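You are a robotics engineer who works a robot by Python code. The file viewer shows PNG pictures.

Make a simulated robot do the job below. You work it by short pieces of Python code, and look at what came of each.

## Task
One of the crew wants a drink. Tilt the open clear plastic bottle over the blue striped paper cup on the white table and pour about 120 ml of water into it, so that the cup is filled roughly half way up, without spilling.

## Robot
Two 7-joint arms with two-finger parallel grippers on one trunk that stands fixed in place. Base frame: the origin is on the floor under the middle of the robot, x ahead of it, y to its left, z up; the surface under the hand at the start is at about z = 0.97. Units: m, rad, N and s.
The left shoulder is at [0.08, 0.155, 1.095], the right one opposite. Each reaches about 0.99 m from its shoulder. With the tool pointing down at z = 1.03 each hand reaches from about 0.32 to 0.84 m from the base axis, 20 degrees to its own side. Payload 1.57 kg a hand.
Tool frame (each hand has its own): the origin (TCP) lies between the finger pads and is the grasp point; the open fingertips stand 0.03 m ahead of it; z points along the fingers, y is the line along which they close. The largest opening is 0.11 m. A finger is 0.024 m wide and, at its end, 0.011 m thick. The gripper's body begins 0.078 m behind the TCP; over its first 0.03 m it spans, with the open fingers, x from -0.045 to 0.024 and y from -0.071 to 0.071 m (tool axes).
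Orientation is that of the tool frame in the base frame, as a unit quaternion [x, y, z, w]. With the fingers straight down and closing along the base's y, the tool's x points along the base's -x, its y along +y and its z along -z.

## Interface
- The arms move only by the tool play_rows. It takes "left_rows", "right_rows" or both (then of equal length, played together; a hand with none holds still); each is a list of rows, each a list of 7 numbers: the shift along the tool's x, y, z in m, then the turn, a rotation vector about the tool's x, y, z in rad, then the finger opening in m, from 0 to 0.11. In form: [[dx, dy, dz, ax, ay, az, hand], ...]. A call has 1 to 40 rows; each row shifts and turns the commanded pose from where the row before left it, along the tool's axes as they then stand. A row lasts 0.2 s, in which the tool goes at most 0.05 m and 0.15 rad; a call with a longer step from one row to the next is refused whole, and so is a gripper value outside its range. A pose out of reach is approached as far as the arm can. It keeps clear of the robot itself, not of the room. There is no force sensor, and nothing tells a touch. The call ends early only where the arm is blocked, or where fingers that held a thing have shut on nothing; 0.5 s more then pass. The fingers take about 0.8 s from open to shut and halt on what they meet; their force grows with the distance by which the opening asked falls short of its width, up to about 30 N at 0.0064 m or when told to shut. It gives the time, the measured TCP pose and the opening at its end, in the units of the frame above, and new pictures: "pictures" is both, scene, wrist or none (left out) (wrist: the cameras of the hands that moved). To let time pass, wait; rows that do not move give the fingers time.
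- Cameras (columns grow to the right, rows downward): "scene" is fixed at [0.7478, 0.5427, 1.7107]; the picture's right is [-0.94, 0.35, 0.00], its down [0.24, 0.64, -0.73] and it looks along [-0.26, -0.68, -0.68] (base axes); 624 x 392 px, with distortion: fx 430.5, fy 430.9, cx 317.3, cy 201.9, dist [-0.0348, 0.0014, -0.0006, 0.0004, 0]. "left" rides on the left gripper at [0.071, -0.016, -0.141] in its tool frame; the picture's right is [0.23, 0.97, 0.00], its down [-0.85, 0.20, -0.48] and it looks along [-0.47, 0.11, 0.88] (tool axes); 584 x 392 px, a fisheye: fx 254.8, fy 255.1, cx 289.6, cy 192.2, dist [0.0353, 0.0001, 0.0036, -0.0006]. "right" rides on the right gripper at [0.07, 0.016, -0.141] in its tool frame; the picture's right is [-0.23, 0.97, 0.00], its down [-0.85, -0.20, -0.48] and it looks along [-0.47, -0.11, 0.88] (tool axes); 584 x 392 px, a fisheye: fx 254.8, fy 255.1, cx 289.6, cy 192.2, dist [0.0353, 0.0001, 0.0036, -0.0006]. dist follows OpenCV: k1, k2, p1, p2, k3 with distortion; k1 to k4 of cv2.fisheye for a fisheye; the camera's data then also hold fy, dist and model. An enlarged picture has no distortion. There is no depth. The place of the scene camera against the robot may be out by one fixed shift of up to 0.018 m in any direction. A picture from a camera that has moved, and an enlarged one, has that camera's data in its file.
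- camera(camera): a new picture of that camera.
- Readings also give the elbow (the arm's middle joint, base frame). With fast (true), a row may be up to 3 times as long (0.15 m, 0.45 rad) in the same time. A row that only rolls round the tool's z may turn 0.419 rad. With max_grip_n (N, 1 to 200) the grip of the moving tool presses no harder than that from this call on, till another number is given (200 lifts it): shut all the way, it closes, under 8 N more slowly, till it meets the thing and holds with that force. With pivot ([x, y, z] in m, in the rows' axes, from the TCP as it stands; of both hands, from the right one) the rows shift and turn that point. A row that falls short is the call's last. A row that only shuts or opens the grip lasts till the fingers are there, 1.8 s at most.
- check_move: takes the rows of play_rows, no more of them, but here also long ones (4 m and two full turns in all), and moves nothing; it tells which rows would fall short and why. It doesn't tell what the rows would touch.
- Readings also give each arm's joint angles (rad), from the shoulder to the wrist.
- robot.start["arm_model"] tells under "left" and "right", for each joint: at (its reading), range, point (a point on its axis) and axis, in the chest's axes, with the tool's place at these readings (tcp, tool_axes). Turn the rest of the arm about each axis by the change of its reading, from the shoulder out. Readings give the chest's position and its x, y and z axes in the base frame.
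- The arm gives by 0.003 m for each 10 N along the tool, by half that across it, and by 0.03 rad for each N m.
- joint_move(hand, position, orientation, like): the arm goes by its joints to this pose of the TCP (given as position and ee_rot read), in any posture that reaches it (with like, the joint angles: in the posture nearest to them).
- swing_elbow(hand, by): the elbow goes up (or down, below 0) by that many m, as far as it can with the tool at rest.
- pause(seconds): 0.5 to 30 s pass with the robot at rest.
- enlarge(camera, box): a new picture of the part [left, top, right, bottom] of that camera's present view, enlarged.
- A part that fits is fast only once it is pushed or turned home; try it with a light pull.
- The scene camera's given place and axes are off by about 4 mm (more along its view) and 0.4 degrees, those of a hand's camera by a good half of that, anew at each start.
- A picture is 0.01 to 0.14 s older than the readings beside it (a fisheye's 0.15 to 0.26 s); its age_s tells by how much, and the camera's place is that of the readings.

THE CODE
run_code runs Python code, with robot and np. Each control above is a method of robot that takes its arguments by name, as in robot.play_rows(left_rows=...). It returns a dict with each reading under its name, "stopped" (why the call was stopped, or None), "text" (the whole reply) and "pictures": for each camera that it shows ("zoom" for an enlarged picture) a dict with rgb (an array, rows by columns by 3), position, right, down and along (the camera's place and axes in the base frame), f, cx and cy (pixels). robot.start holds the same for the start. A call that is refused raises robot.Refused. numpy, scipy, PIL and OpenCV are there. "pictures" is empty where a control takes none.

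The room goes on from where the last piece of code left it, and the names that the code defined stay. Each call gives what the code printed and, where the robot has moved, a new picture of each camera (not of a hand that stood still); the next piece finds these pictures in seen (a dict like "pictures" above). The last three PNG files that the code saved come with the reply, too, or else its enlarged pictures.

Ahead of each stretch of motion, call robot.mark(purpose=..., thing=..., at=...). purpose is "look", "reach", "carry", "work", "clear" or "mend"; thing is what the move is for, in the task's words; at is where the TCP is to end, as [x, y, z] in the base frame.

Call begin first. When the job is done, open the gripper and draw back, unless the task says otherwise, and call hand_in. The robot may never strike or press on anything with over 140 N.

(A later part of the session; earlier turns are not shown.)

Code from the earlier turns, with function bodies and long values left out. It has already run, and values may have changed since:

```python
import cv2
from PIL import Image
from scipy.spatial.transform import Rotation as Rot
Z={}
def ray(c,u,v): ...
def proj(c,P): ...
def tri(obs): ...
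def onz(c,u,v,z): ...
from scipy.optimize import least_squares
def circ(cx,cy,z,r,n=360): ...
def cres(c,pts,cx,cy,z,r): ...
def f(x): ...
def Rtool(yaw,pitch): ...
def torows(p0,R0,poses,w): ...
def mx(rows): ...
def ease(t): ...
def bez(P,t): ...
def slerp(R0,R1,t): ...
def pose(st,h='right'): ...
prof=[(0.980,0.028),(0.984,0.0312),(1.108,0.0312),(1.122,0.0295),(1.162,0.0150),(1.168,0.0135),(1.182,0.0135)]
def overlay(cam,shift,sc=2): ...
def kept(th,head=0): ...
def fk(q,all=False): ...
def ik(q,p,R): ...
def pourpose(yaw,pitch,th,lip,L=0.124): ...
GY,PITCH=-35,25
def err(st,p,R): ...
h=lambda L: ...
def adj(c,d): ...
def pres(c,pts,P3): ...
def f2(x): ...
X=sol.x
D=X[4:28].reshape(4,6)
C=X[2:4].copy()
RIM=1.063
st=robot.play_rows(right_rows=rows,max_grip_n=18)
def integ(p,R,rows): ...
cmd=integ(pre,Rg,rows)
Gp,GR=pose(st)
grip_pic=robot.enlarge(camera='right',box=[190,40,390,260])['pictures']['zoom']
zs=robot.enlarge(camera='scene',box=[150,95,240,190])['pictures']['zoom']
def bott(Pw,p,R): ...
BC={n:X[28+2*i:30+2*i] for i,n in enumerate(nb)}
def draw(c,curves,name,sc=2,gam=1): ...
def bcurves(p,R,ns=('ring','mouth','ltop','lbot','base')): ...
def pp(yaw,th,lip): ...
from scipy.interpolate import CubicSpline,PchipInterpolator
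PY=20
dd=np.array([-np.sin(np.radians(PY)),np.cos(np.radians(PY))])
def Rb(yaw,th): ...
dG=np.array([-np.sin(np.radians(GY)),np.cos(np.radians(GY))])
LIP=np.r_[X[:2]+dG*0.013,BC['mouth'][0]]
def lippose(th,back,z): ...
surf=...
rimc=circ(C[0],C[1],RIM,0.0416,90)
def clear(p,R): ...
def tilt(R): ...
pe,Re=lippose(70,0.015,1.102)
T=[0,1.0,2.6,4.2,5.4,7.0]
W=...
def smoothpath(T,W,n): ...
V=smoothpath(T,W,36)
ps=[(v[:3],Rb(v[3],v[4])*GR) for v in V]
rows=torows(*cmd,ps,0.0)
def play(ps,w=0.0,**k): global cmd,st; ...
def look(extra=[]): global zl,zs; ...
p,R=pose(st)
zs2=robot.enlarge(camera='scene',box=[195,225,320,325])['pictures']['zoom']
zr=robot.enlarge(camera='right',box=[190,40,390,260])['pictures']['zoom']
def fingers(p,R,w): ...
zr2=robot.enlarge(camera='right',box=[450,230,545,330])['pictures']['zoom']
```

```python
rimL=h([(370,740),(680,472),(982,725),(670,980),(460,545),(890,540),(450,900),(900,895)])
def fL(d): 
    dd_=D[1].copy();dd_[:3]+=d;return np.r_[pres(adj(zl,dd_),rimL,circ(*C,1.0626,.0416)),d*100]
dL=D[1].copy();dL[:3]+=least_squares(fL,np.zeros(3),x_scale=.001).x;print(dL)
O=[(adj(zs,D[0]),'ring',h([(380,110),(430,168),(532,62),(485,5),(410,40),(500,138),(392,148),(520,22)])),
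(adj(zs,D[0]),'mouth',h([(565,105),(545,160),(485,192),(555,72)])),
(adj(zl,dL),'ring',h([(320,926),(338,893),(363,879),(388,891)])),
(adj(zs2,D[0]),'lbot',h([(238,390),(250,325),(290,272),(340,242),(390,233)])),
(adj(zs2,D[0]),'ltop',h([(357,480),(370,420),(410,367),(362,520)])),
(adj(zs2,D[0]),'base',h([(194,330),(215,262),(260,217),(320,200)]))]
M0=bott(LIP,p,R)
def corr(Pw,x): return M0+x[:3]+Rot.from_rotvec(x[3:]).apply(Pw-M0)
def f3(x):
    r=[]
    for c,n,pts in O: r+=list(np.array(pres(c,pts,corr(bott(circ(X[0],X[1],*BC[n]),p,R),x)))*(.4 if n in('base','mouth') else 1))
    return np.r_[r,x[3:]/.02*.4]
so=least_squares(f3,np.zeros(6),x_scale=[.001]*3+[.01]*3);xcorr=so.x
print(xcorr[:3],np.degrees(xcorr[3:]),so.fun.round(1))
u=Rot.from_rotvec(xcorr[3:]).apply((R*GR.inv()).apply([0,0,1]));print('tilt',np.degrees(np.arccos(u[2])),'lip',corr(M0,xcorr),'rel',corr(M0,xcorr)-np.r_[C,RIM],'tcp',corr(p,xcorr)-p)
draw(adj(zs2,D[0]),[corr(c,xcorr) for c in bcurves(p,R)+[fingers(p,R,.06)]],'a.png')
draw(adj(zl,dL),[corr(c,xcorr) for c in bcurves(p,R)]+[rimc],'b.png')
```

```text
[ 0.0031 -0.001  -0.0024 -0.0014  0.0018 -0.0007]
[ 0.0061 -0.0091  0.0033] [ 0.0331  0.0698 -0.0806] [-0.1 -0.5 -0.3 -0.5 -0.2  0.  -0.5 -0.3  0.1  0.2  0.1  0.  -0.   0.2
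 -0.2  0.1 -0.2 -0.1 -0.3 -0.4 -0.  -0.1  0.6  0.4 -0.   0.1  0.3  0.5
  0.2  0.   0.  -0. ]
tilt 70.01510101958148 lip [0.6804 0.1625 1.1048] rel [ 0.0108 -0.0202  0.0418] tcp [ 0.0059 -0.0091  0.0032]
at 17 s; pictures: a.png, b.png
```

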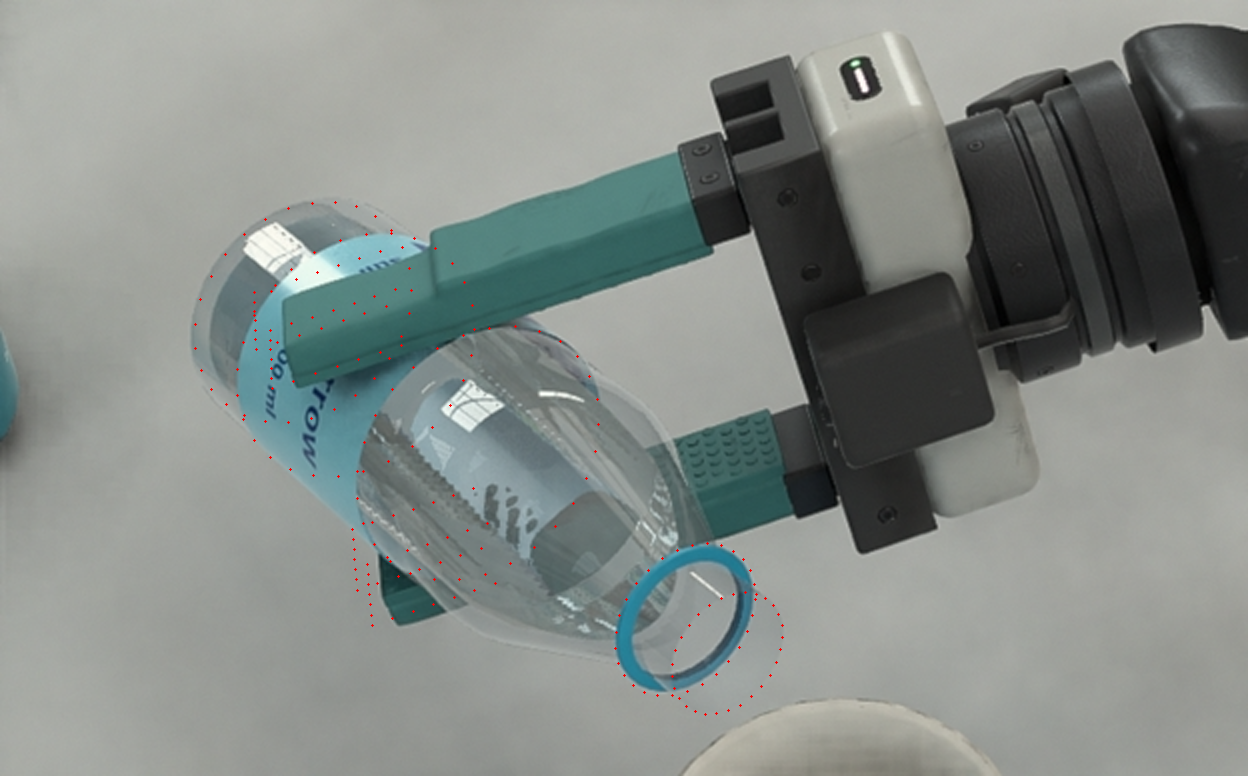

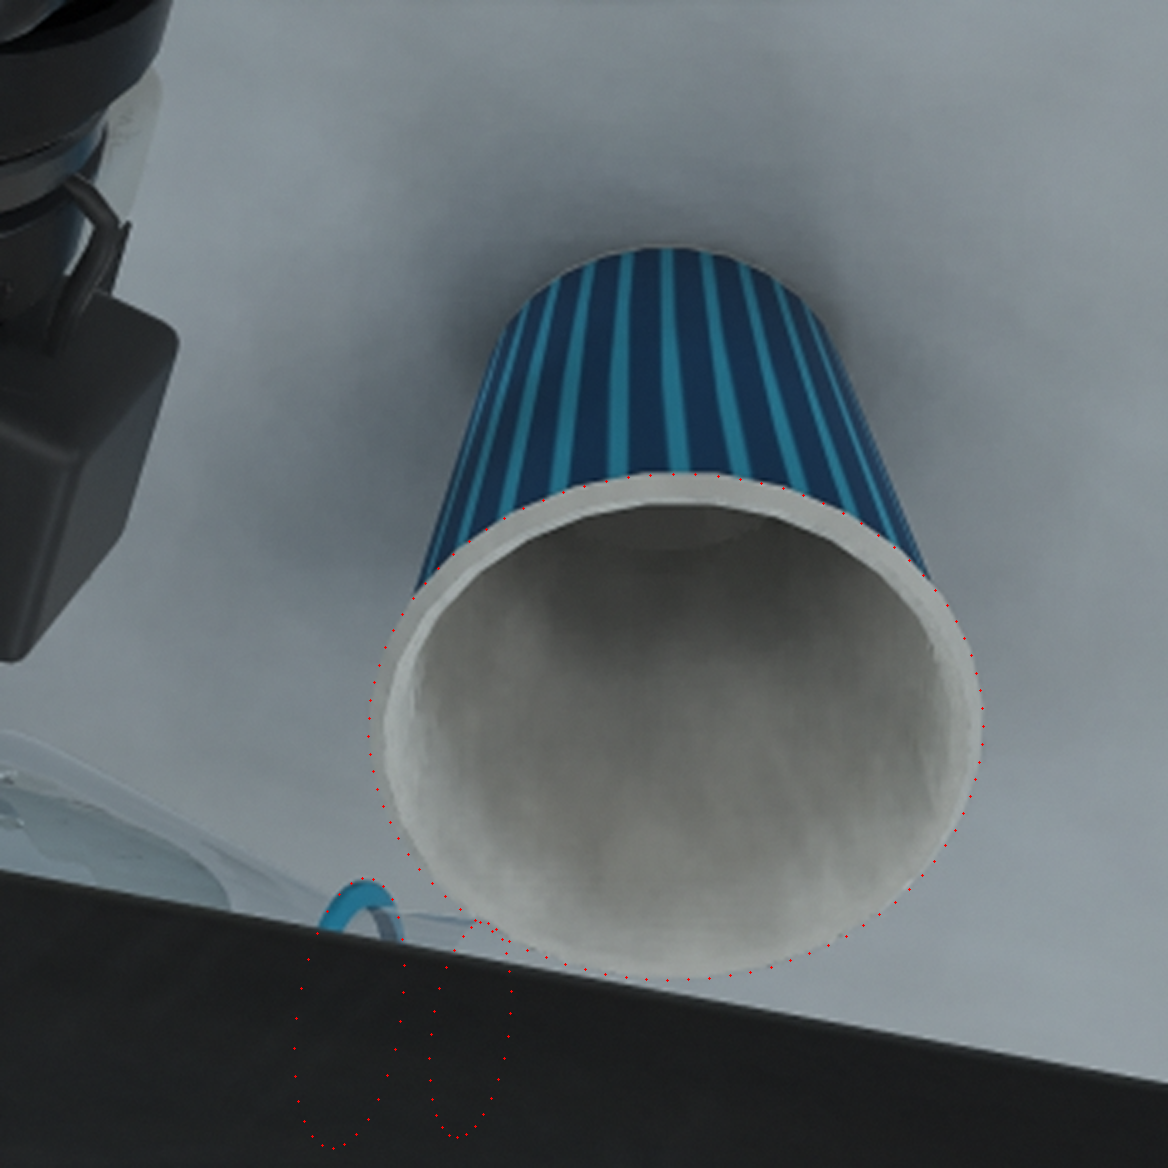

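```python
OFF=corr(M0,xcorr)-bott(LIP,*cmd);print(OFF)
def lp(th,back=0.013):
    z=np.interp(th,[50,60,70,79,84,90],[1.142,1.122,1.1048,1.090,1.086,1.084])
    p,R=lippose(th,back,z);return p-OFF,R
ths=[71,73,75,77,78.3,79.2,79.9,80.5,81,81.5,82,82.4,82.7,83]
d0=cmd[0]-lp(70)[0]
ps=[(lp(t)[0]+d0*(1-ease(min(1,(i+1)/4))),lp(t)[1]) for i,t in enumerate(ths)]
print([clear(p+OFF,R)[0] for p,R in ps])
robot.mark(purpose='work',thing='pour water from the bottle into the blue striped paper cup',at=[float(v) for v in lp(86)[0]])
play(ps)
def look(extra=[]):
    global zs,zl
    zs=robot.enlarge(camera='scene',box=[245,300,325,372])['pictures']['zoom']
    zl=robot.enlarge(camera='left',box=[255,180,325,245])['pictures']['zoom']
    cu=[c+OFF for c in bcurves(*cmd,('ring',))]
    draw(adj(zs,D[0]),cu+extra,'a.png',gam=.8);draw(adj(zl,dL),cu+extra,'b.png',gam=.8)
look()
```

```text
[ 0.0057 -0.0061  0.0028]
[np.float64(0.0236), np.float64(0.0204), np.float64(0.0171), np.float64(0.0149), np.float64(0.014), np.float64(0.0135), np.float64(0.0135), np.float64(0.0135), np.float64(0.0135), np.float64(0.0134), np.float64(0.0134), np.float64(0.0134), np.float64(0.0133), np.float64(0.0133)]
t 20.1 stopped None w 0.0599 [-0.627, 0.714, -0.112, 2.049, -2.463, 1.19, 1.351] [0.3131, -0.0348, 1.3885]
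err mm [ 0.8761  2.2986 -0.2053] deg [ 0.1673  0.1057 -0.0723]
tilt 82.80671932140004 lip [0.6693 0.179  1.0842] (np.float64(0.0066), np.float64(0.0654))
at 21 s; pictures: scene, right, a.png, b.png
```

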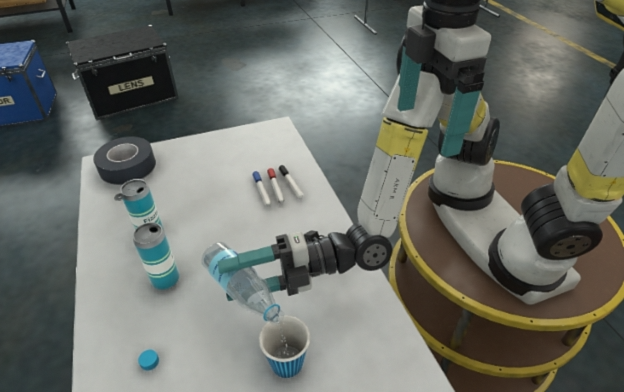

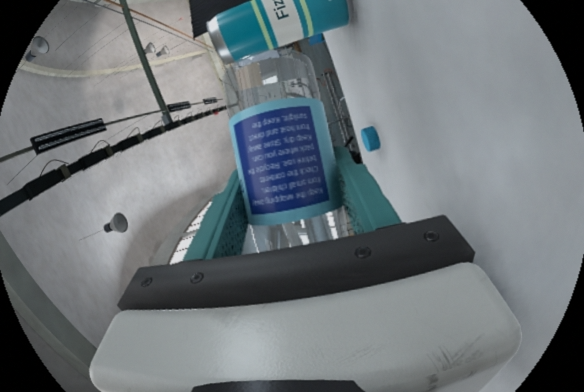

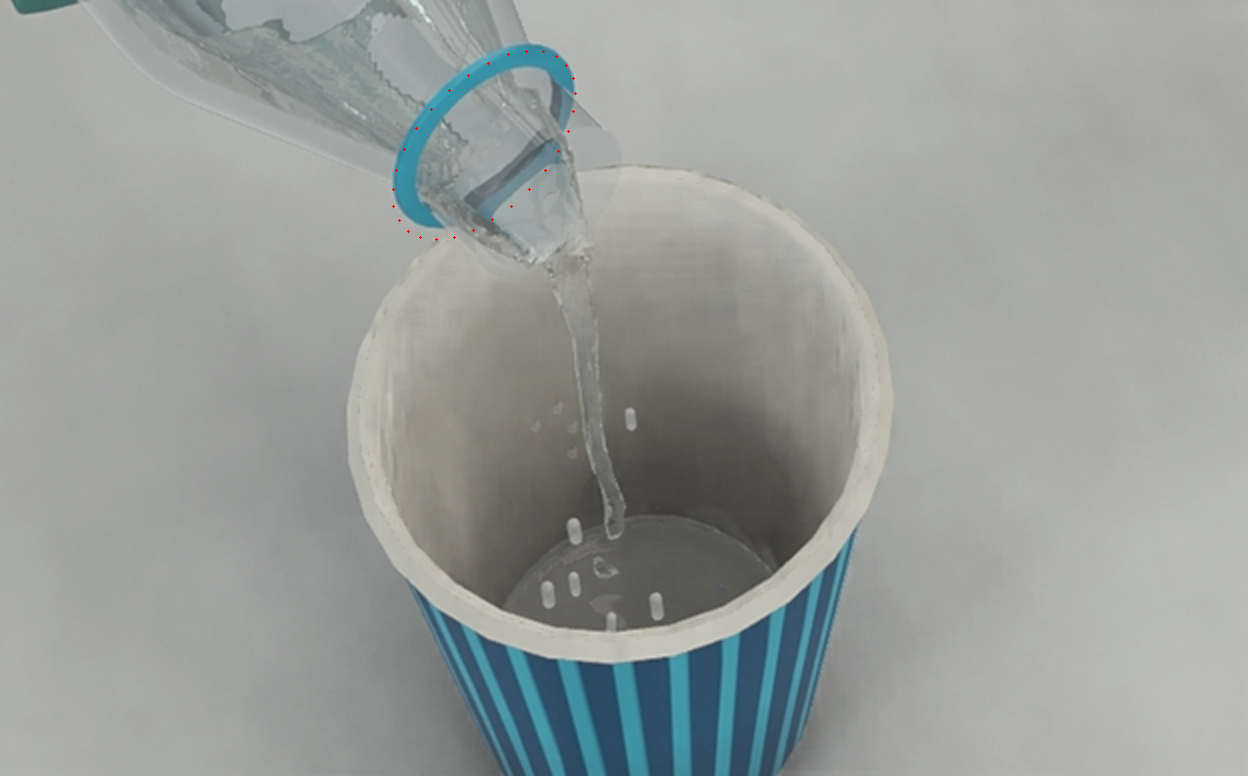

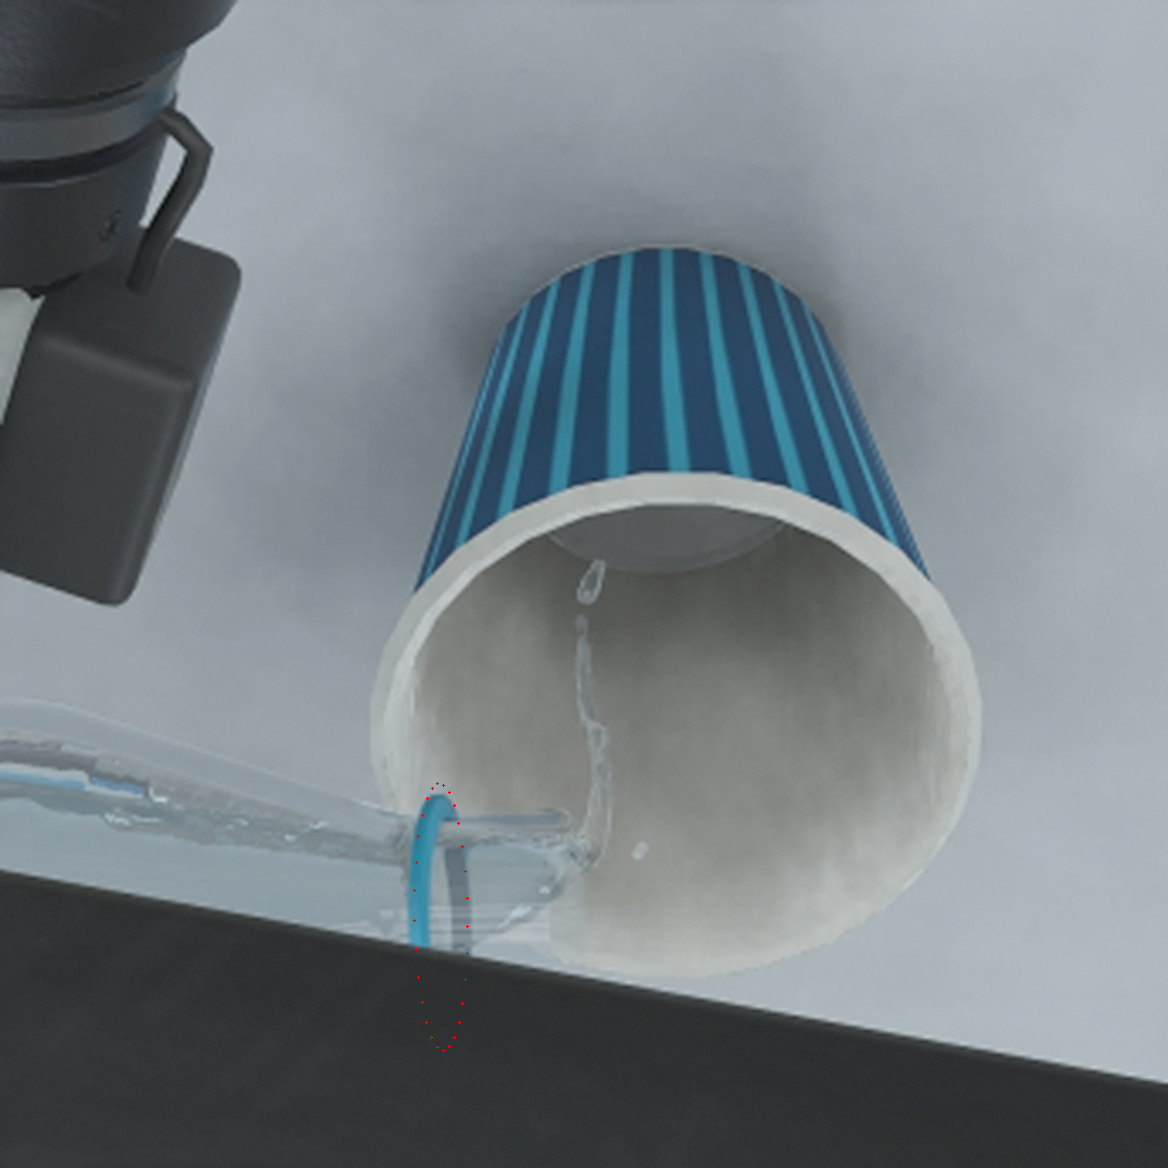

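```python
cl=adj(zl,dL)
def sil(c,u,v,k=0.125):
    o,d=ray(c,u,v);t=np.linspace(.3,1.0,7000);Q=o+t[:,None]*d;g=np.hypot(Q[:,0]-C[0],Q[:,1]-C[1]);i=(g-k*Q[:,2]).argmin();return Q[i,2].round(4),g[i].round(4)
print([sil(cl,*q) for q in h([(416,588),(930,575),(460,452),(878,445),(500,338),(830,335)])])
def rin(z): return 0.0272+(z-0.980)*0.128
def level(c,pts):
    return np.array([least_squares(lambda z:pres(c,[q],circ(*C,z[0],rin(z[0]))[ (circ(*C,0,1)[:,:2]-C)@(C-c['position'][:2])>-1e9]),[z0],x_scale=.001).x[0] for q,z0 in pts])
def lev(c,pts):
    out=[]
    for u,v in pts:
        o,d=ray(c,u,v);z=np.arange(1.06,0.96,-.0001);Q=o+((z-o[2])/d[2])[:,None]*d
        ins=np.hypot(Q[:,0]-C[0],Q[:,1]-C[1])<rin(z);out.append(z[np.where(ins)[0][-1]])
    return np.array(out)
print('empty',lev(adj(Z['sc'],D[0]),[(322,206),(285,216),(360,217)]),lev(cl,h([(675,549),(610,538),(740,535)])))
print('now',lev(adj(zs,D[0]),h([(655,515),(540,562),(750,545)])),lev(cl,h([(670,573),(580,555),(760,545)])))
look()
```

```text
[(np.float64(1.0413), np.float64(0.0369)), (np.float64(1.0428), np.float64(0.0378)), (np.float64(1.0025), np.float64(0.0316)), (np.float64(1.0052), np.float64(0.0327)), (np.float64(0.966), np.float64(0.0261)), (np.float64(0.9693), np.float64(0.0273))]
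empty [0.9744 0.9761 0.9747] [0.9748 0.9737 0.9752]
now [0.9779 0.9768 0.9784] [0.9805 0.9804 0.9798]
at 25 s; pictures: a.png, b.png
```

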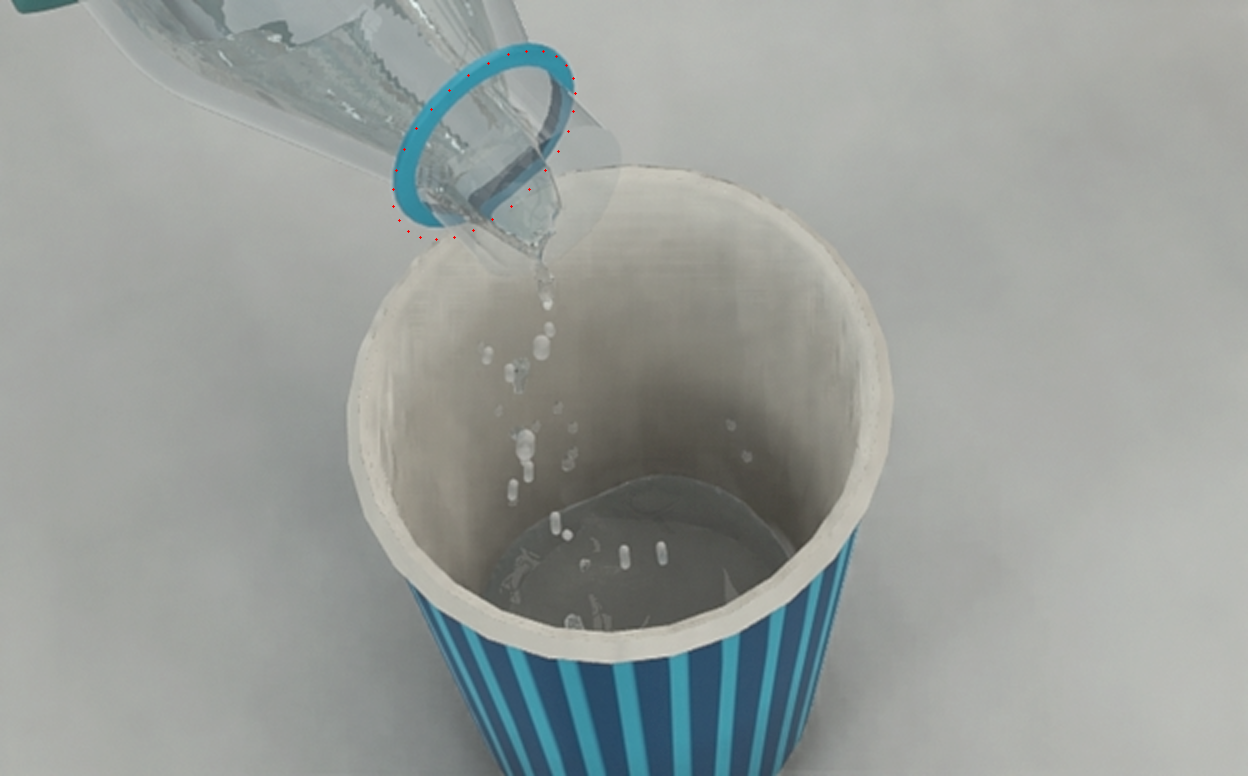

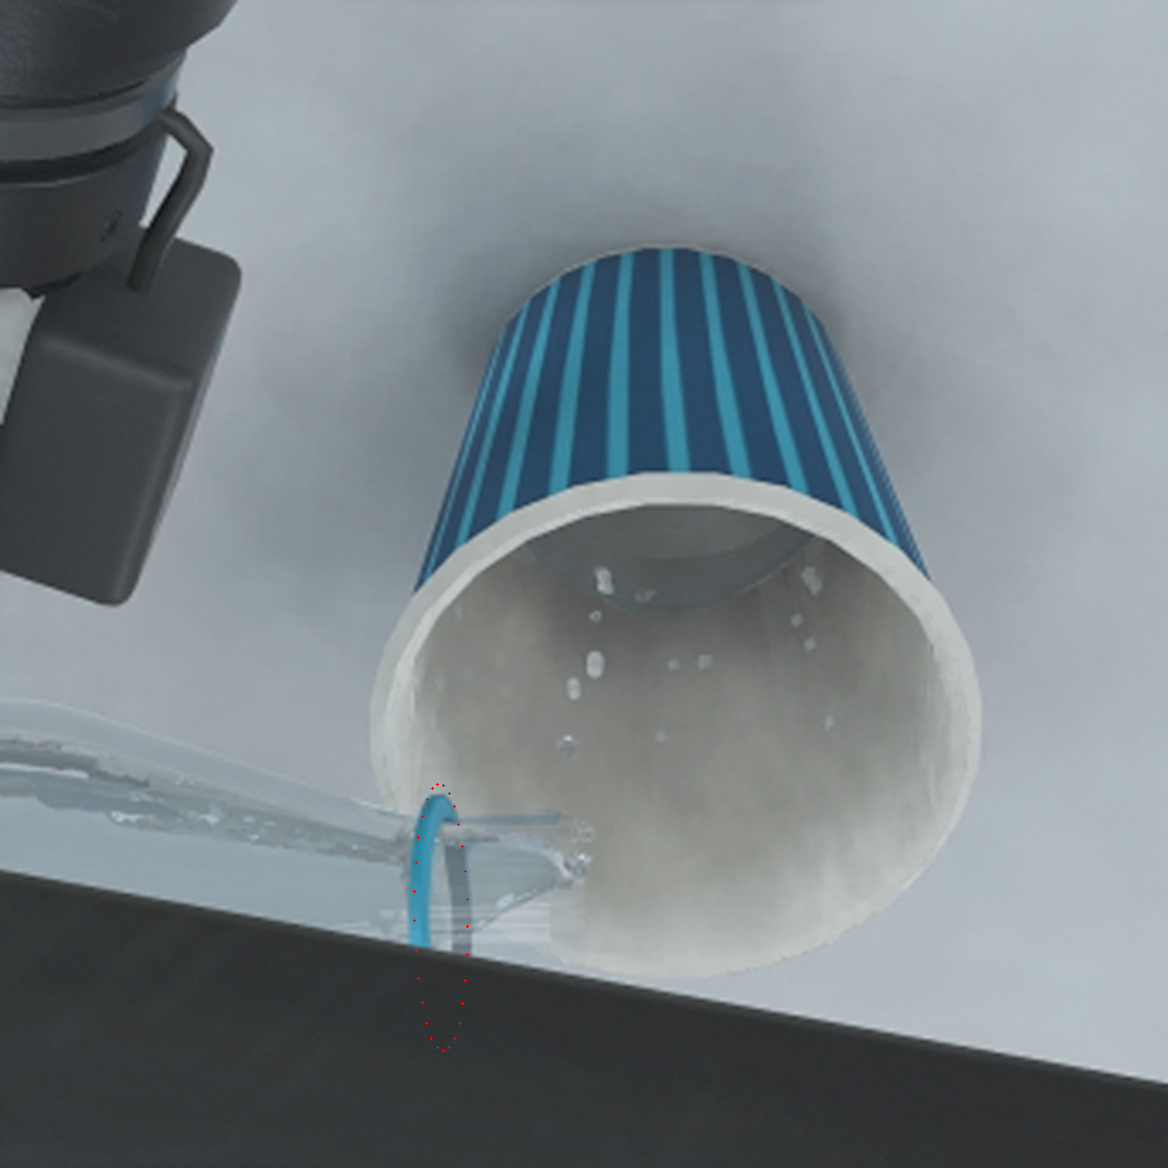

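```python
ths=[83.5,84.1,84.7,85.2,85.6,86,86.3,86.6,86.9,87.1,87.3]
ps=[lp(t,0.013-0.003*ease((i+1)/len(ths))) for i,t in enumerate(ths)]
play(ps)
look()
```

```text
t 29.9 stopped None w 0.0599 [-0.646, 0.714, -0.131, 2.049, -2.463, 1.213, 1.292] [0.311, -0.032, 1.3891]
err mm [ 0.9718 -0.4116  0.114 ] deg [0.2401 0.0131 0.0428]
tilt 87.06995310301666 lip [0.6681 0.1791 1.0827] (np.float64(0.0083), np.float64(0.0785))
at 31 s; pictures: scene, right, a.png, b.png
```

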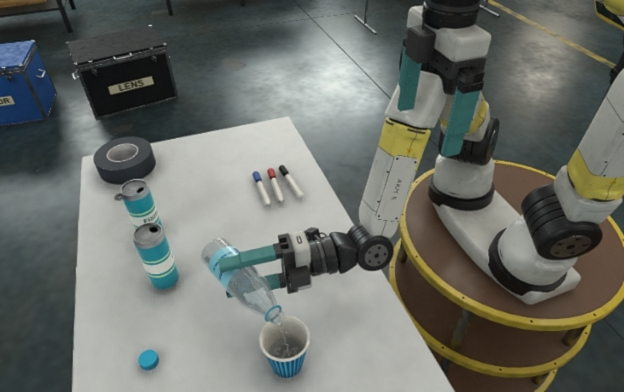

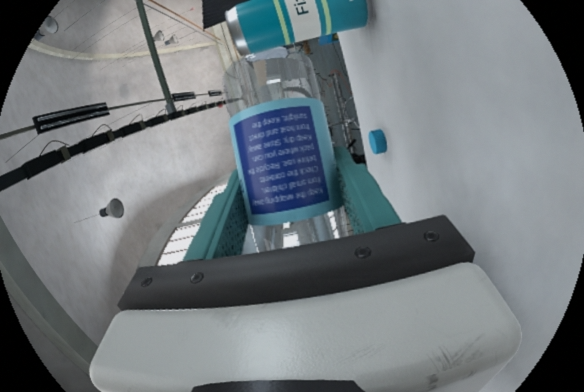

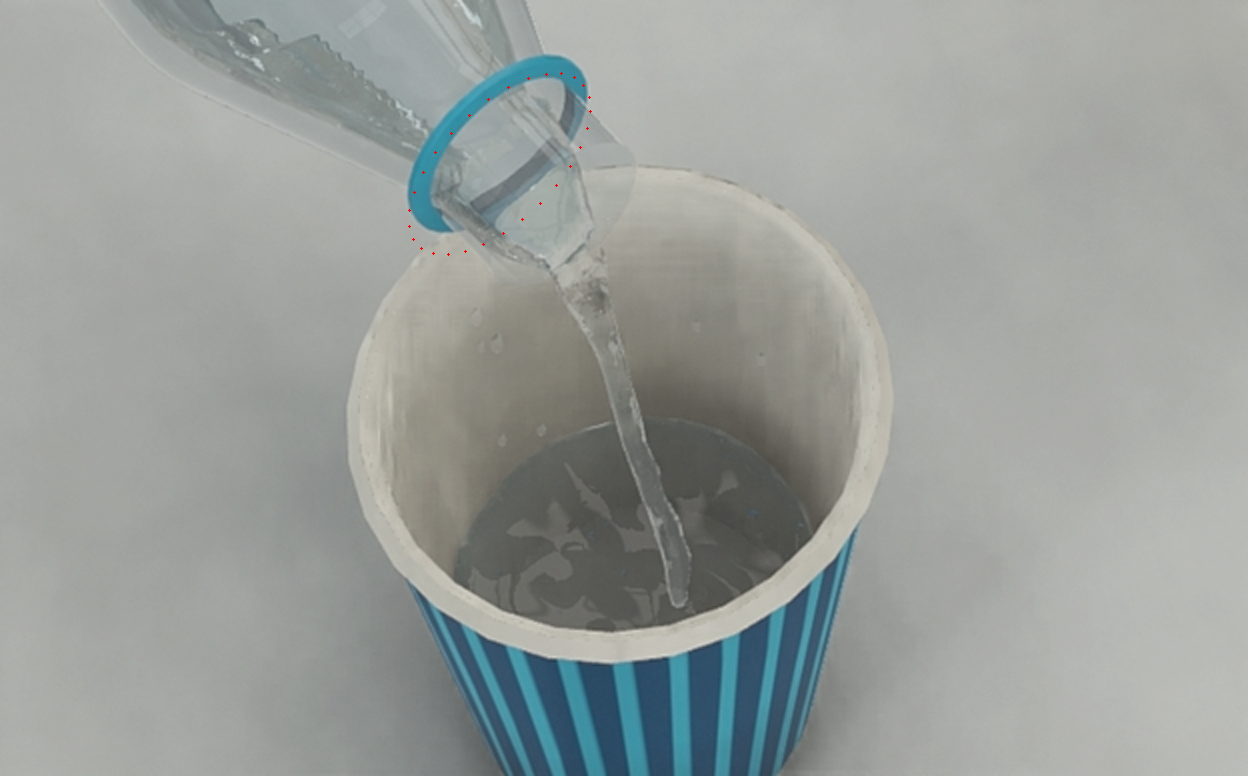

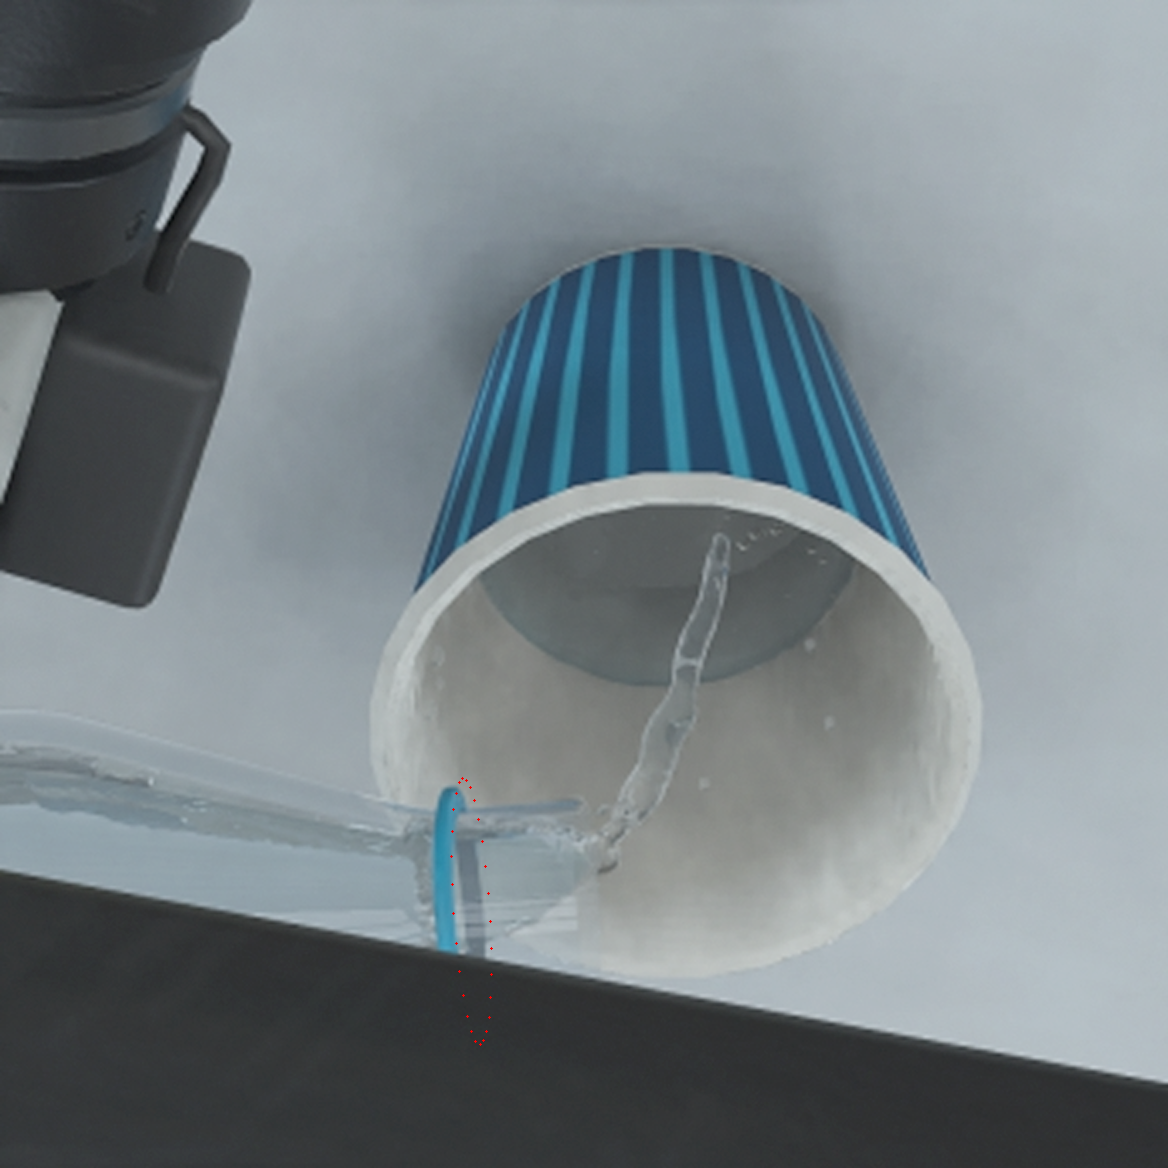

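```python
def fitw(ps_,pl_,cs=None):
    cs=adj(cs or zs,D[0]);cl=adj(zl,dL)
    so=least_squares(lambda x:np.r_[cres(cs,ps_,*C,*x),cres(cl,pl_,*C,*x)],[1.0,.03],x_scale=.001);return so.x,so.fun.round(1)
print(fitw(h([(455,570),(485,500),(540,452),(600,424),(680,418),(750,448),(800,505)]),h([(482,580),(520,635),(580,672),(650,686),(730,675),(800,640),(850,580)])))
look()
```

```text
(array([1.008 , 0.0291]), array([ 0.5, -0.2, -1.2, -1. , -0.4, -0.4, -0.2,  0.3,  0.8,  0.9,  0.6,
        0.1,  0.1,  0. ]))
at 35 s; pictures: a.png, b.png
```

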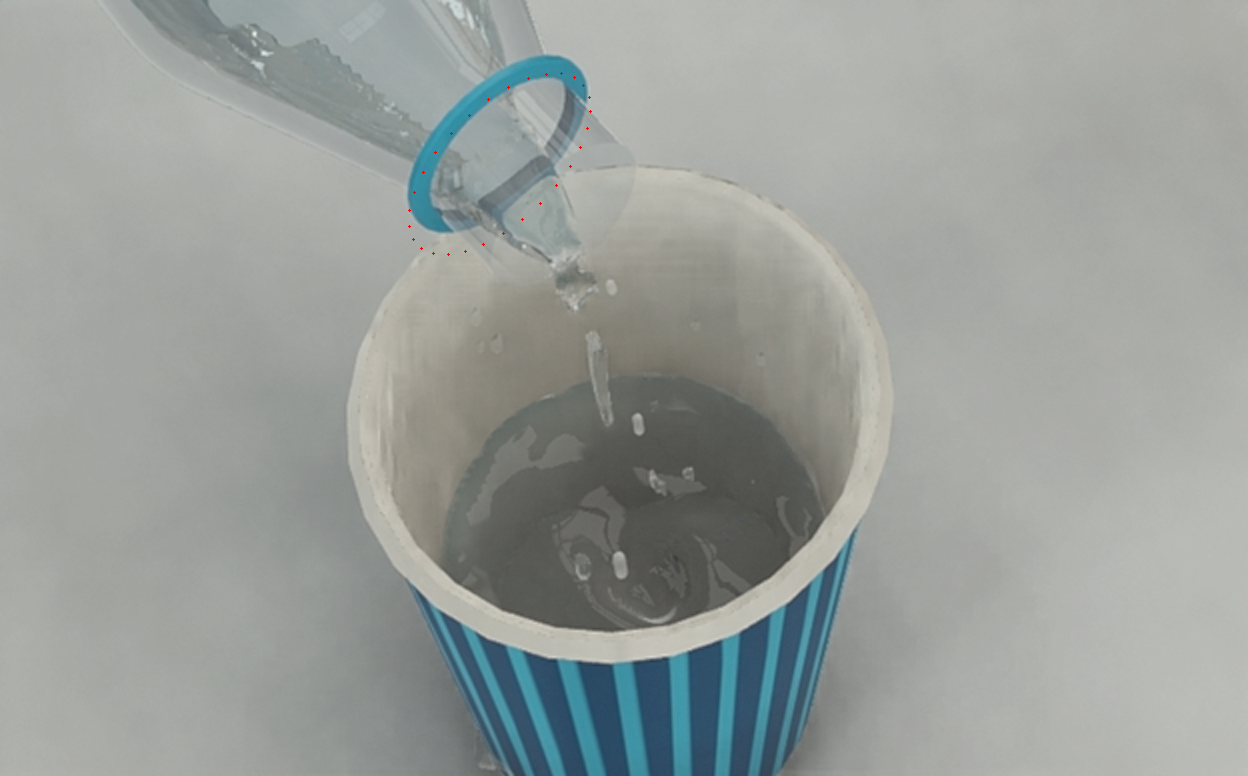

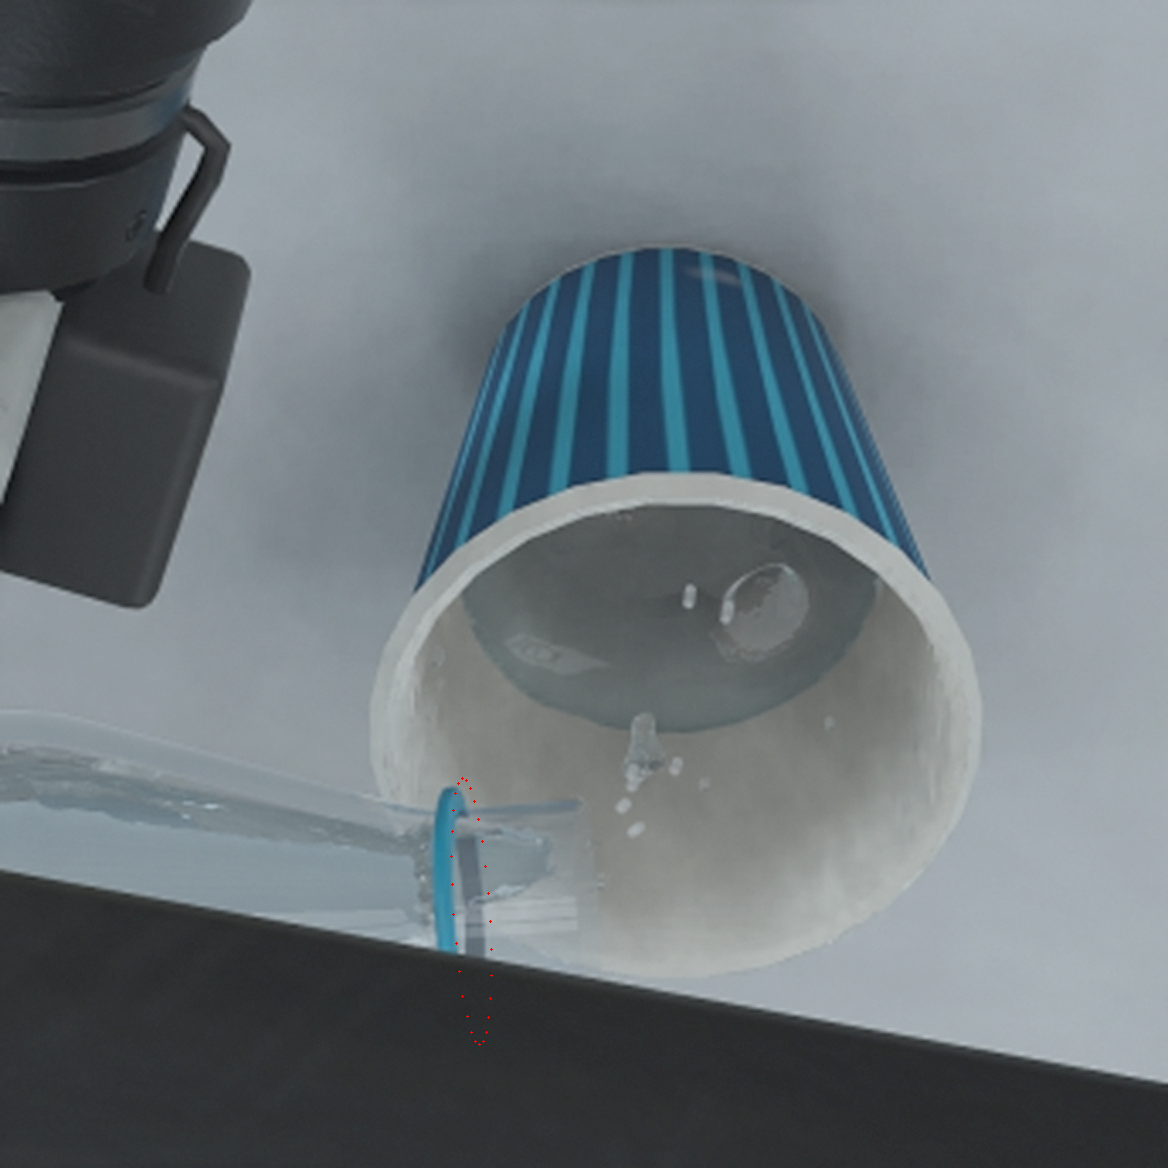

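```python
w=fitw(h([(442,545),(470,462),(520,410),(580,383),(660,375),(730,397),(790,450),(820,505)]),h([(463,600),(490,660),(540,703),(600,724),(690,733),(760,712),(830,665),(877,585)]));print(w)
def rin(z): return 0.0291+(z-1.008)*0.135
print('empty',lev(adj(Z['sc'],D[0]),[(322,206),(285,216),(360,217)]),lev(cl,h([(675,549),(610,538),(740,535)])))
def vol(z,z0=0.978,dr=0):
    a,b=rin(z0)+dr,rin(z)+dr;return np.pi*(z-z0)/3*(a*a+a*b+b*b)*1e6
for z in (1.016,1.018,1.02,1.022,1.024,1.026):print(z,round(vol(z)),round(vol(z,dr=.001)),round(vol(z,dr=.0025)))
look()
zf=robot.enlarge(camera='scene',box=[250,335,320,390])['pictures']['zoom'];draw(zf,[],'c.png',gam=.8)
```

```text
(array([1.0187, 0.0305]), array([ 0.2,  0.4,  0.3, -0.2, -0.5, -0.9, -1. , -0.1,  0.2,  0.9,  0.9,
        0.1,  0.3, -0.4, -0.4,  0.1]))
empty [0.9773 0.9793 0.9784] [0.9773 0.9763 0.9779]
1.016 91 98 109
1.018 97 104 115
1.02 103 110 122
1.022 109 117 129
1.024 115 123 136
1.026 121 130 143
at 39 s; pictures: a.png, b.png, c.png
```

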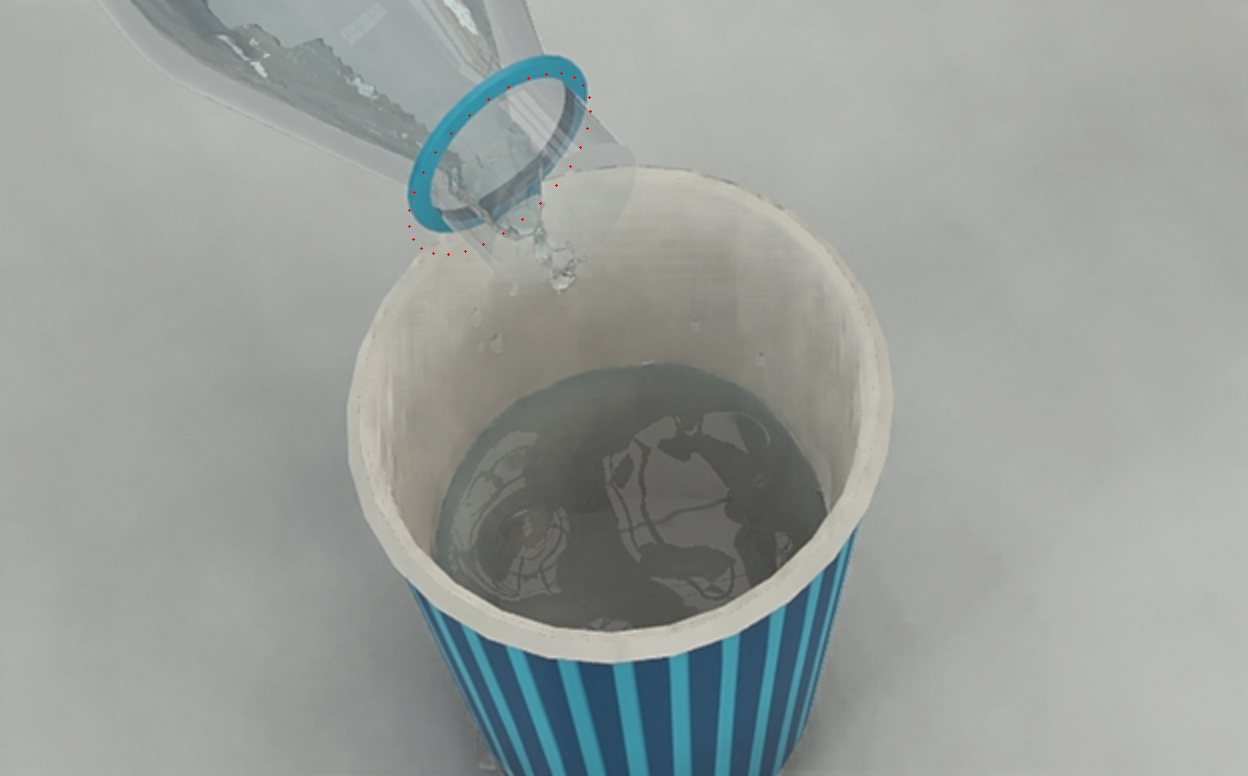

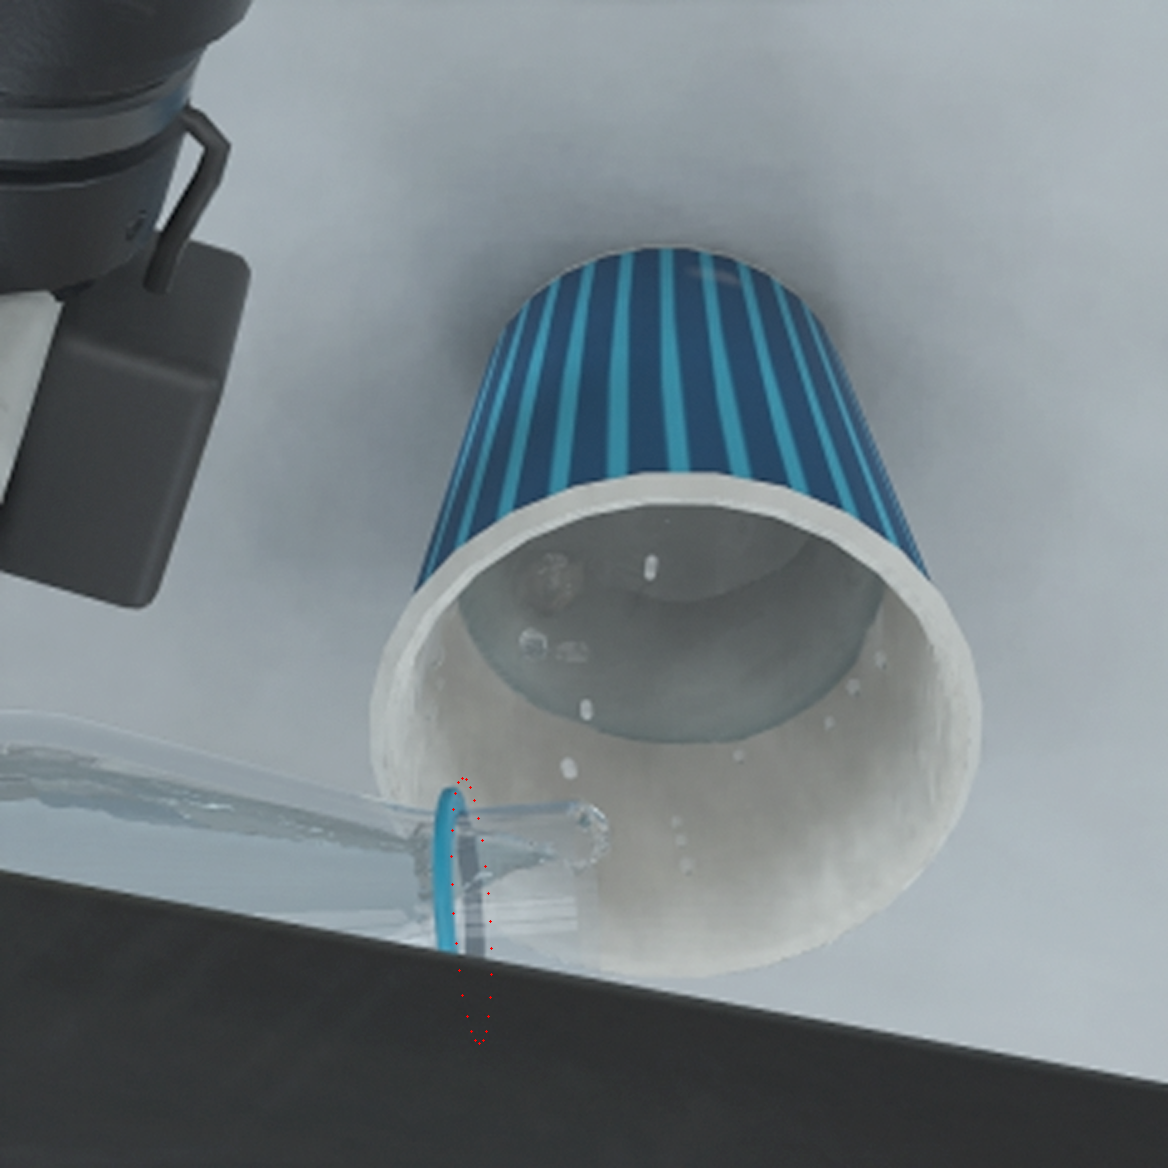

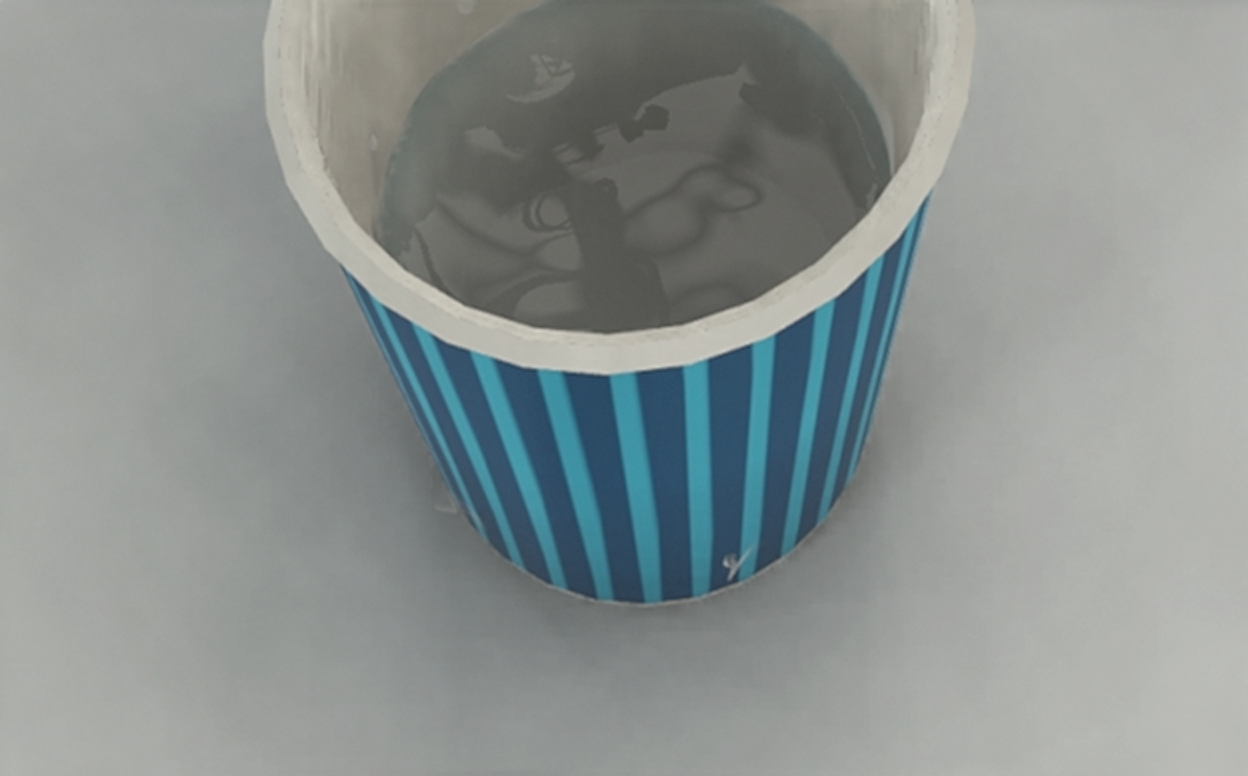

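```python
play([lp(t,0.010) for t in (87.5,87.7,87.85,87.95,87.95,87.95,87.95,87.95,87.95,87.95,87.95,87.95)])
look([circ(*C,1.025,rin(1.025),60)])
```

```text
t 44.3 stopped None w 0.0596 [-0.649, 0.719, -0.134, 2.047, -2.466, 1.222, 1.279] [0.3114, -0.0313, 1.3886]
err mm [0.7037 0.9007 1.6847] deg [-0.0839 -0.1843  0.0407]
tilt 88.09188941144392 lip [0.6679 0.1803 1.0832] (np.float64(0.0091), np.float64(0.0825))
at 46 s; pictures: scene, a.png, b.png
```

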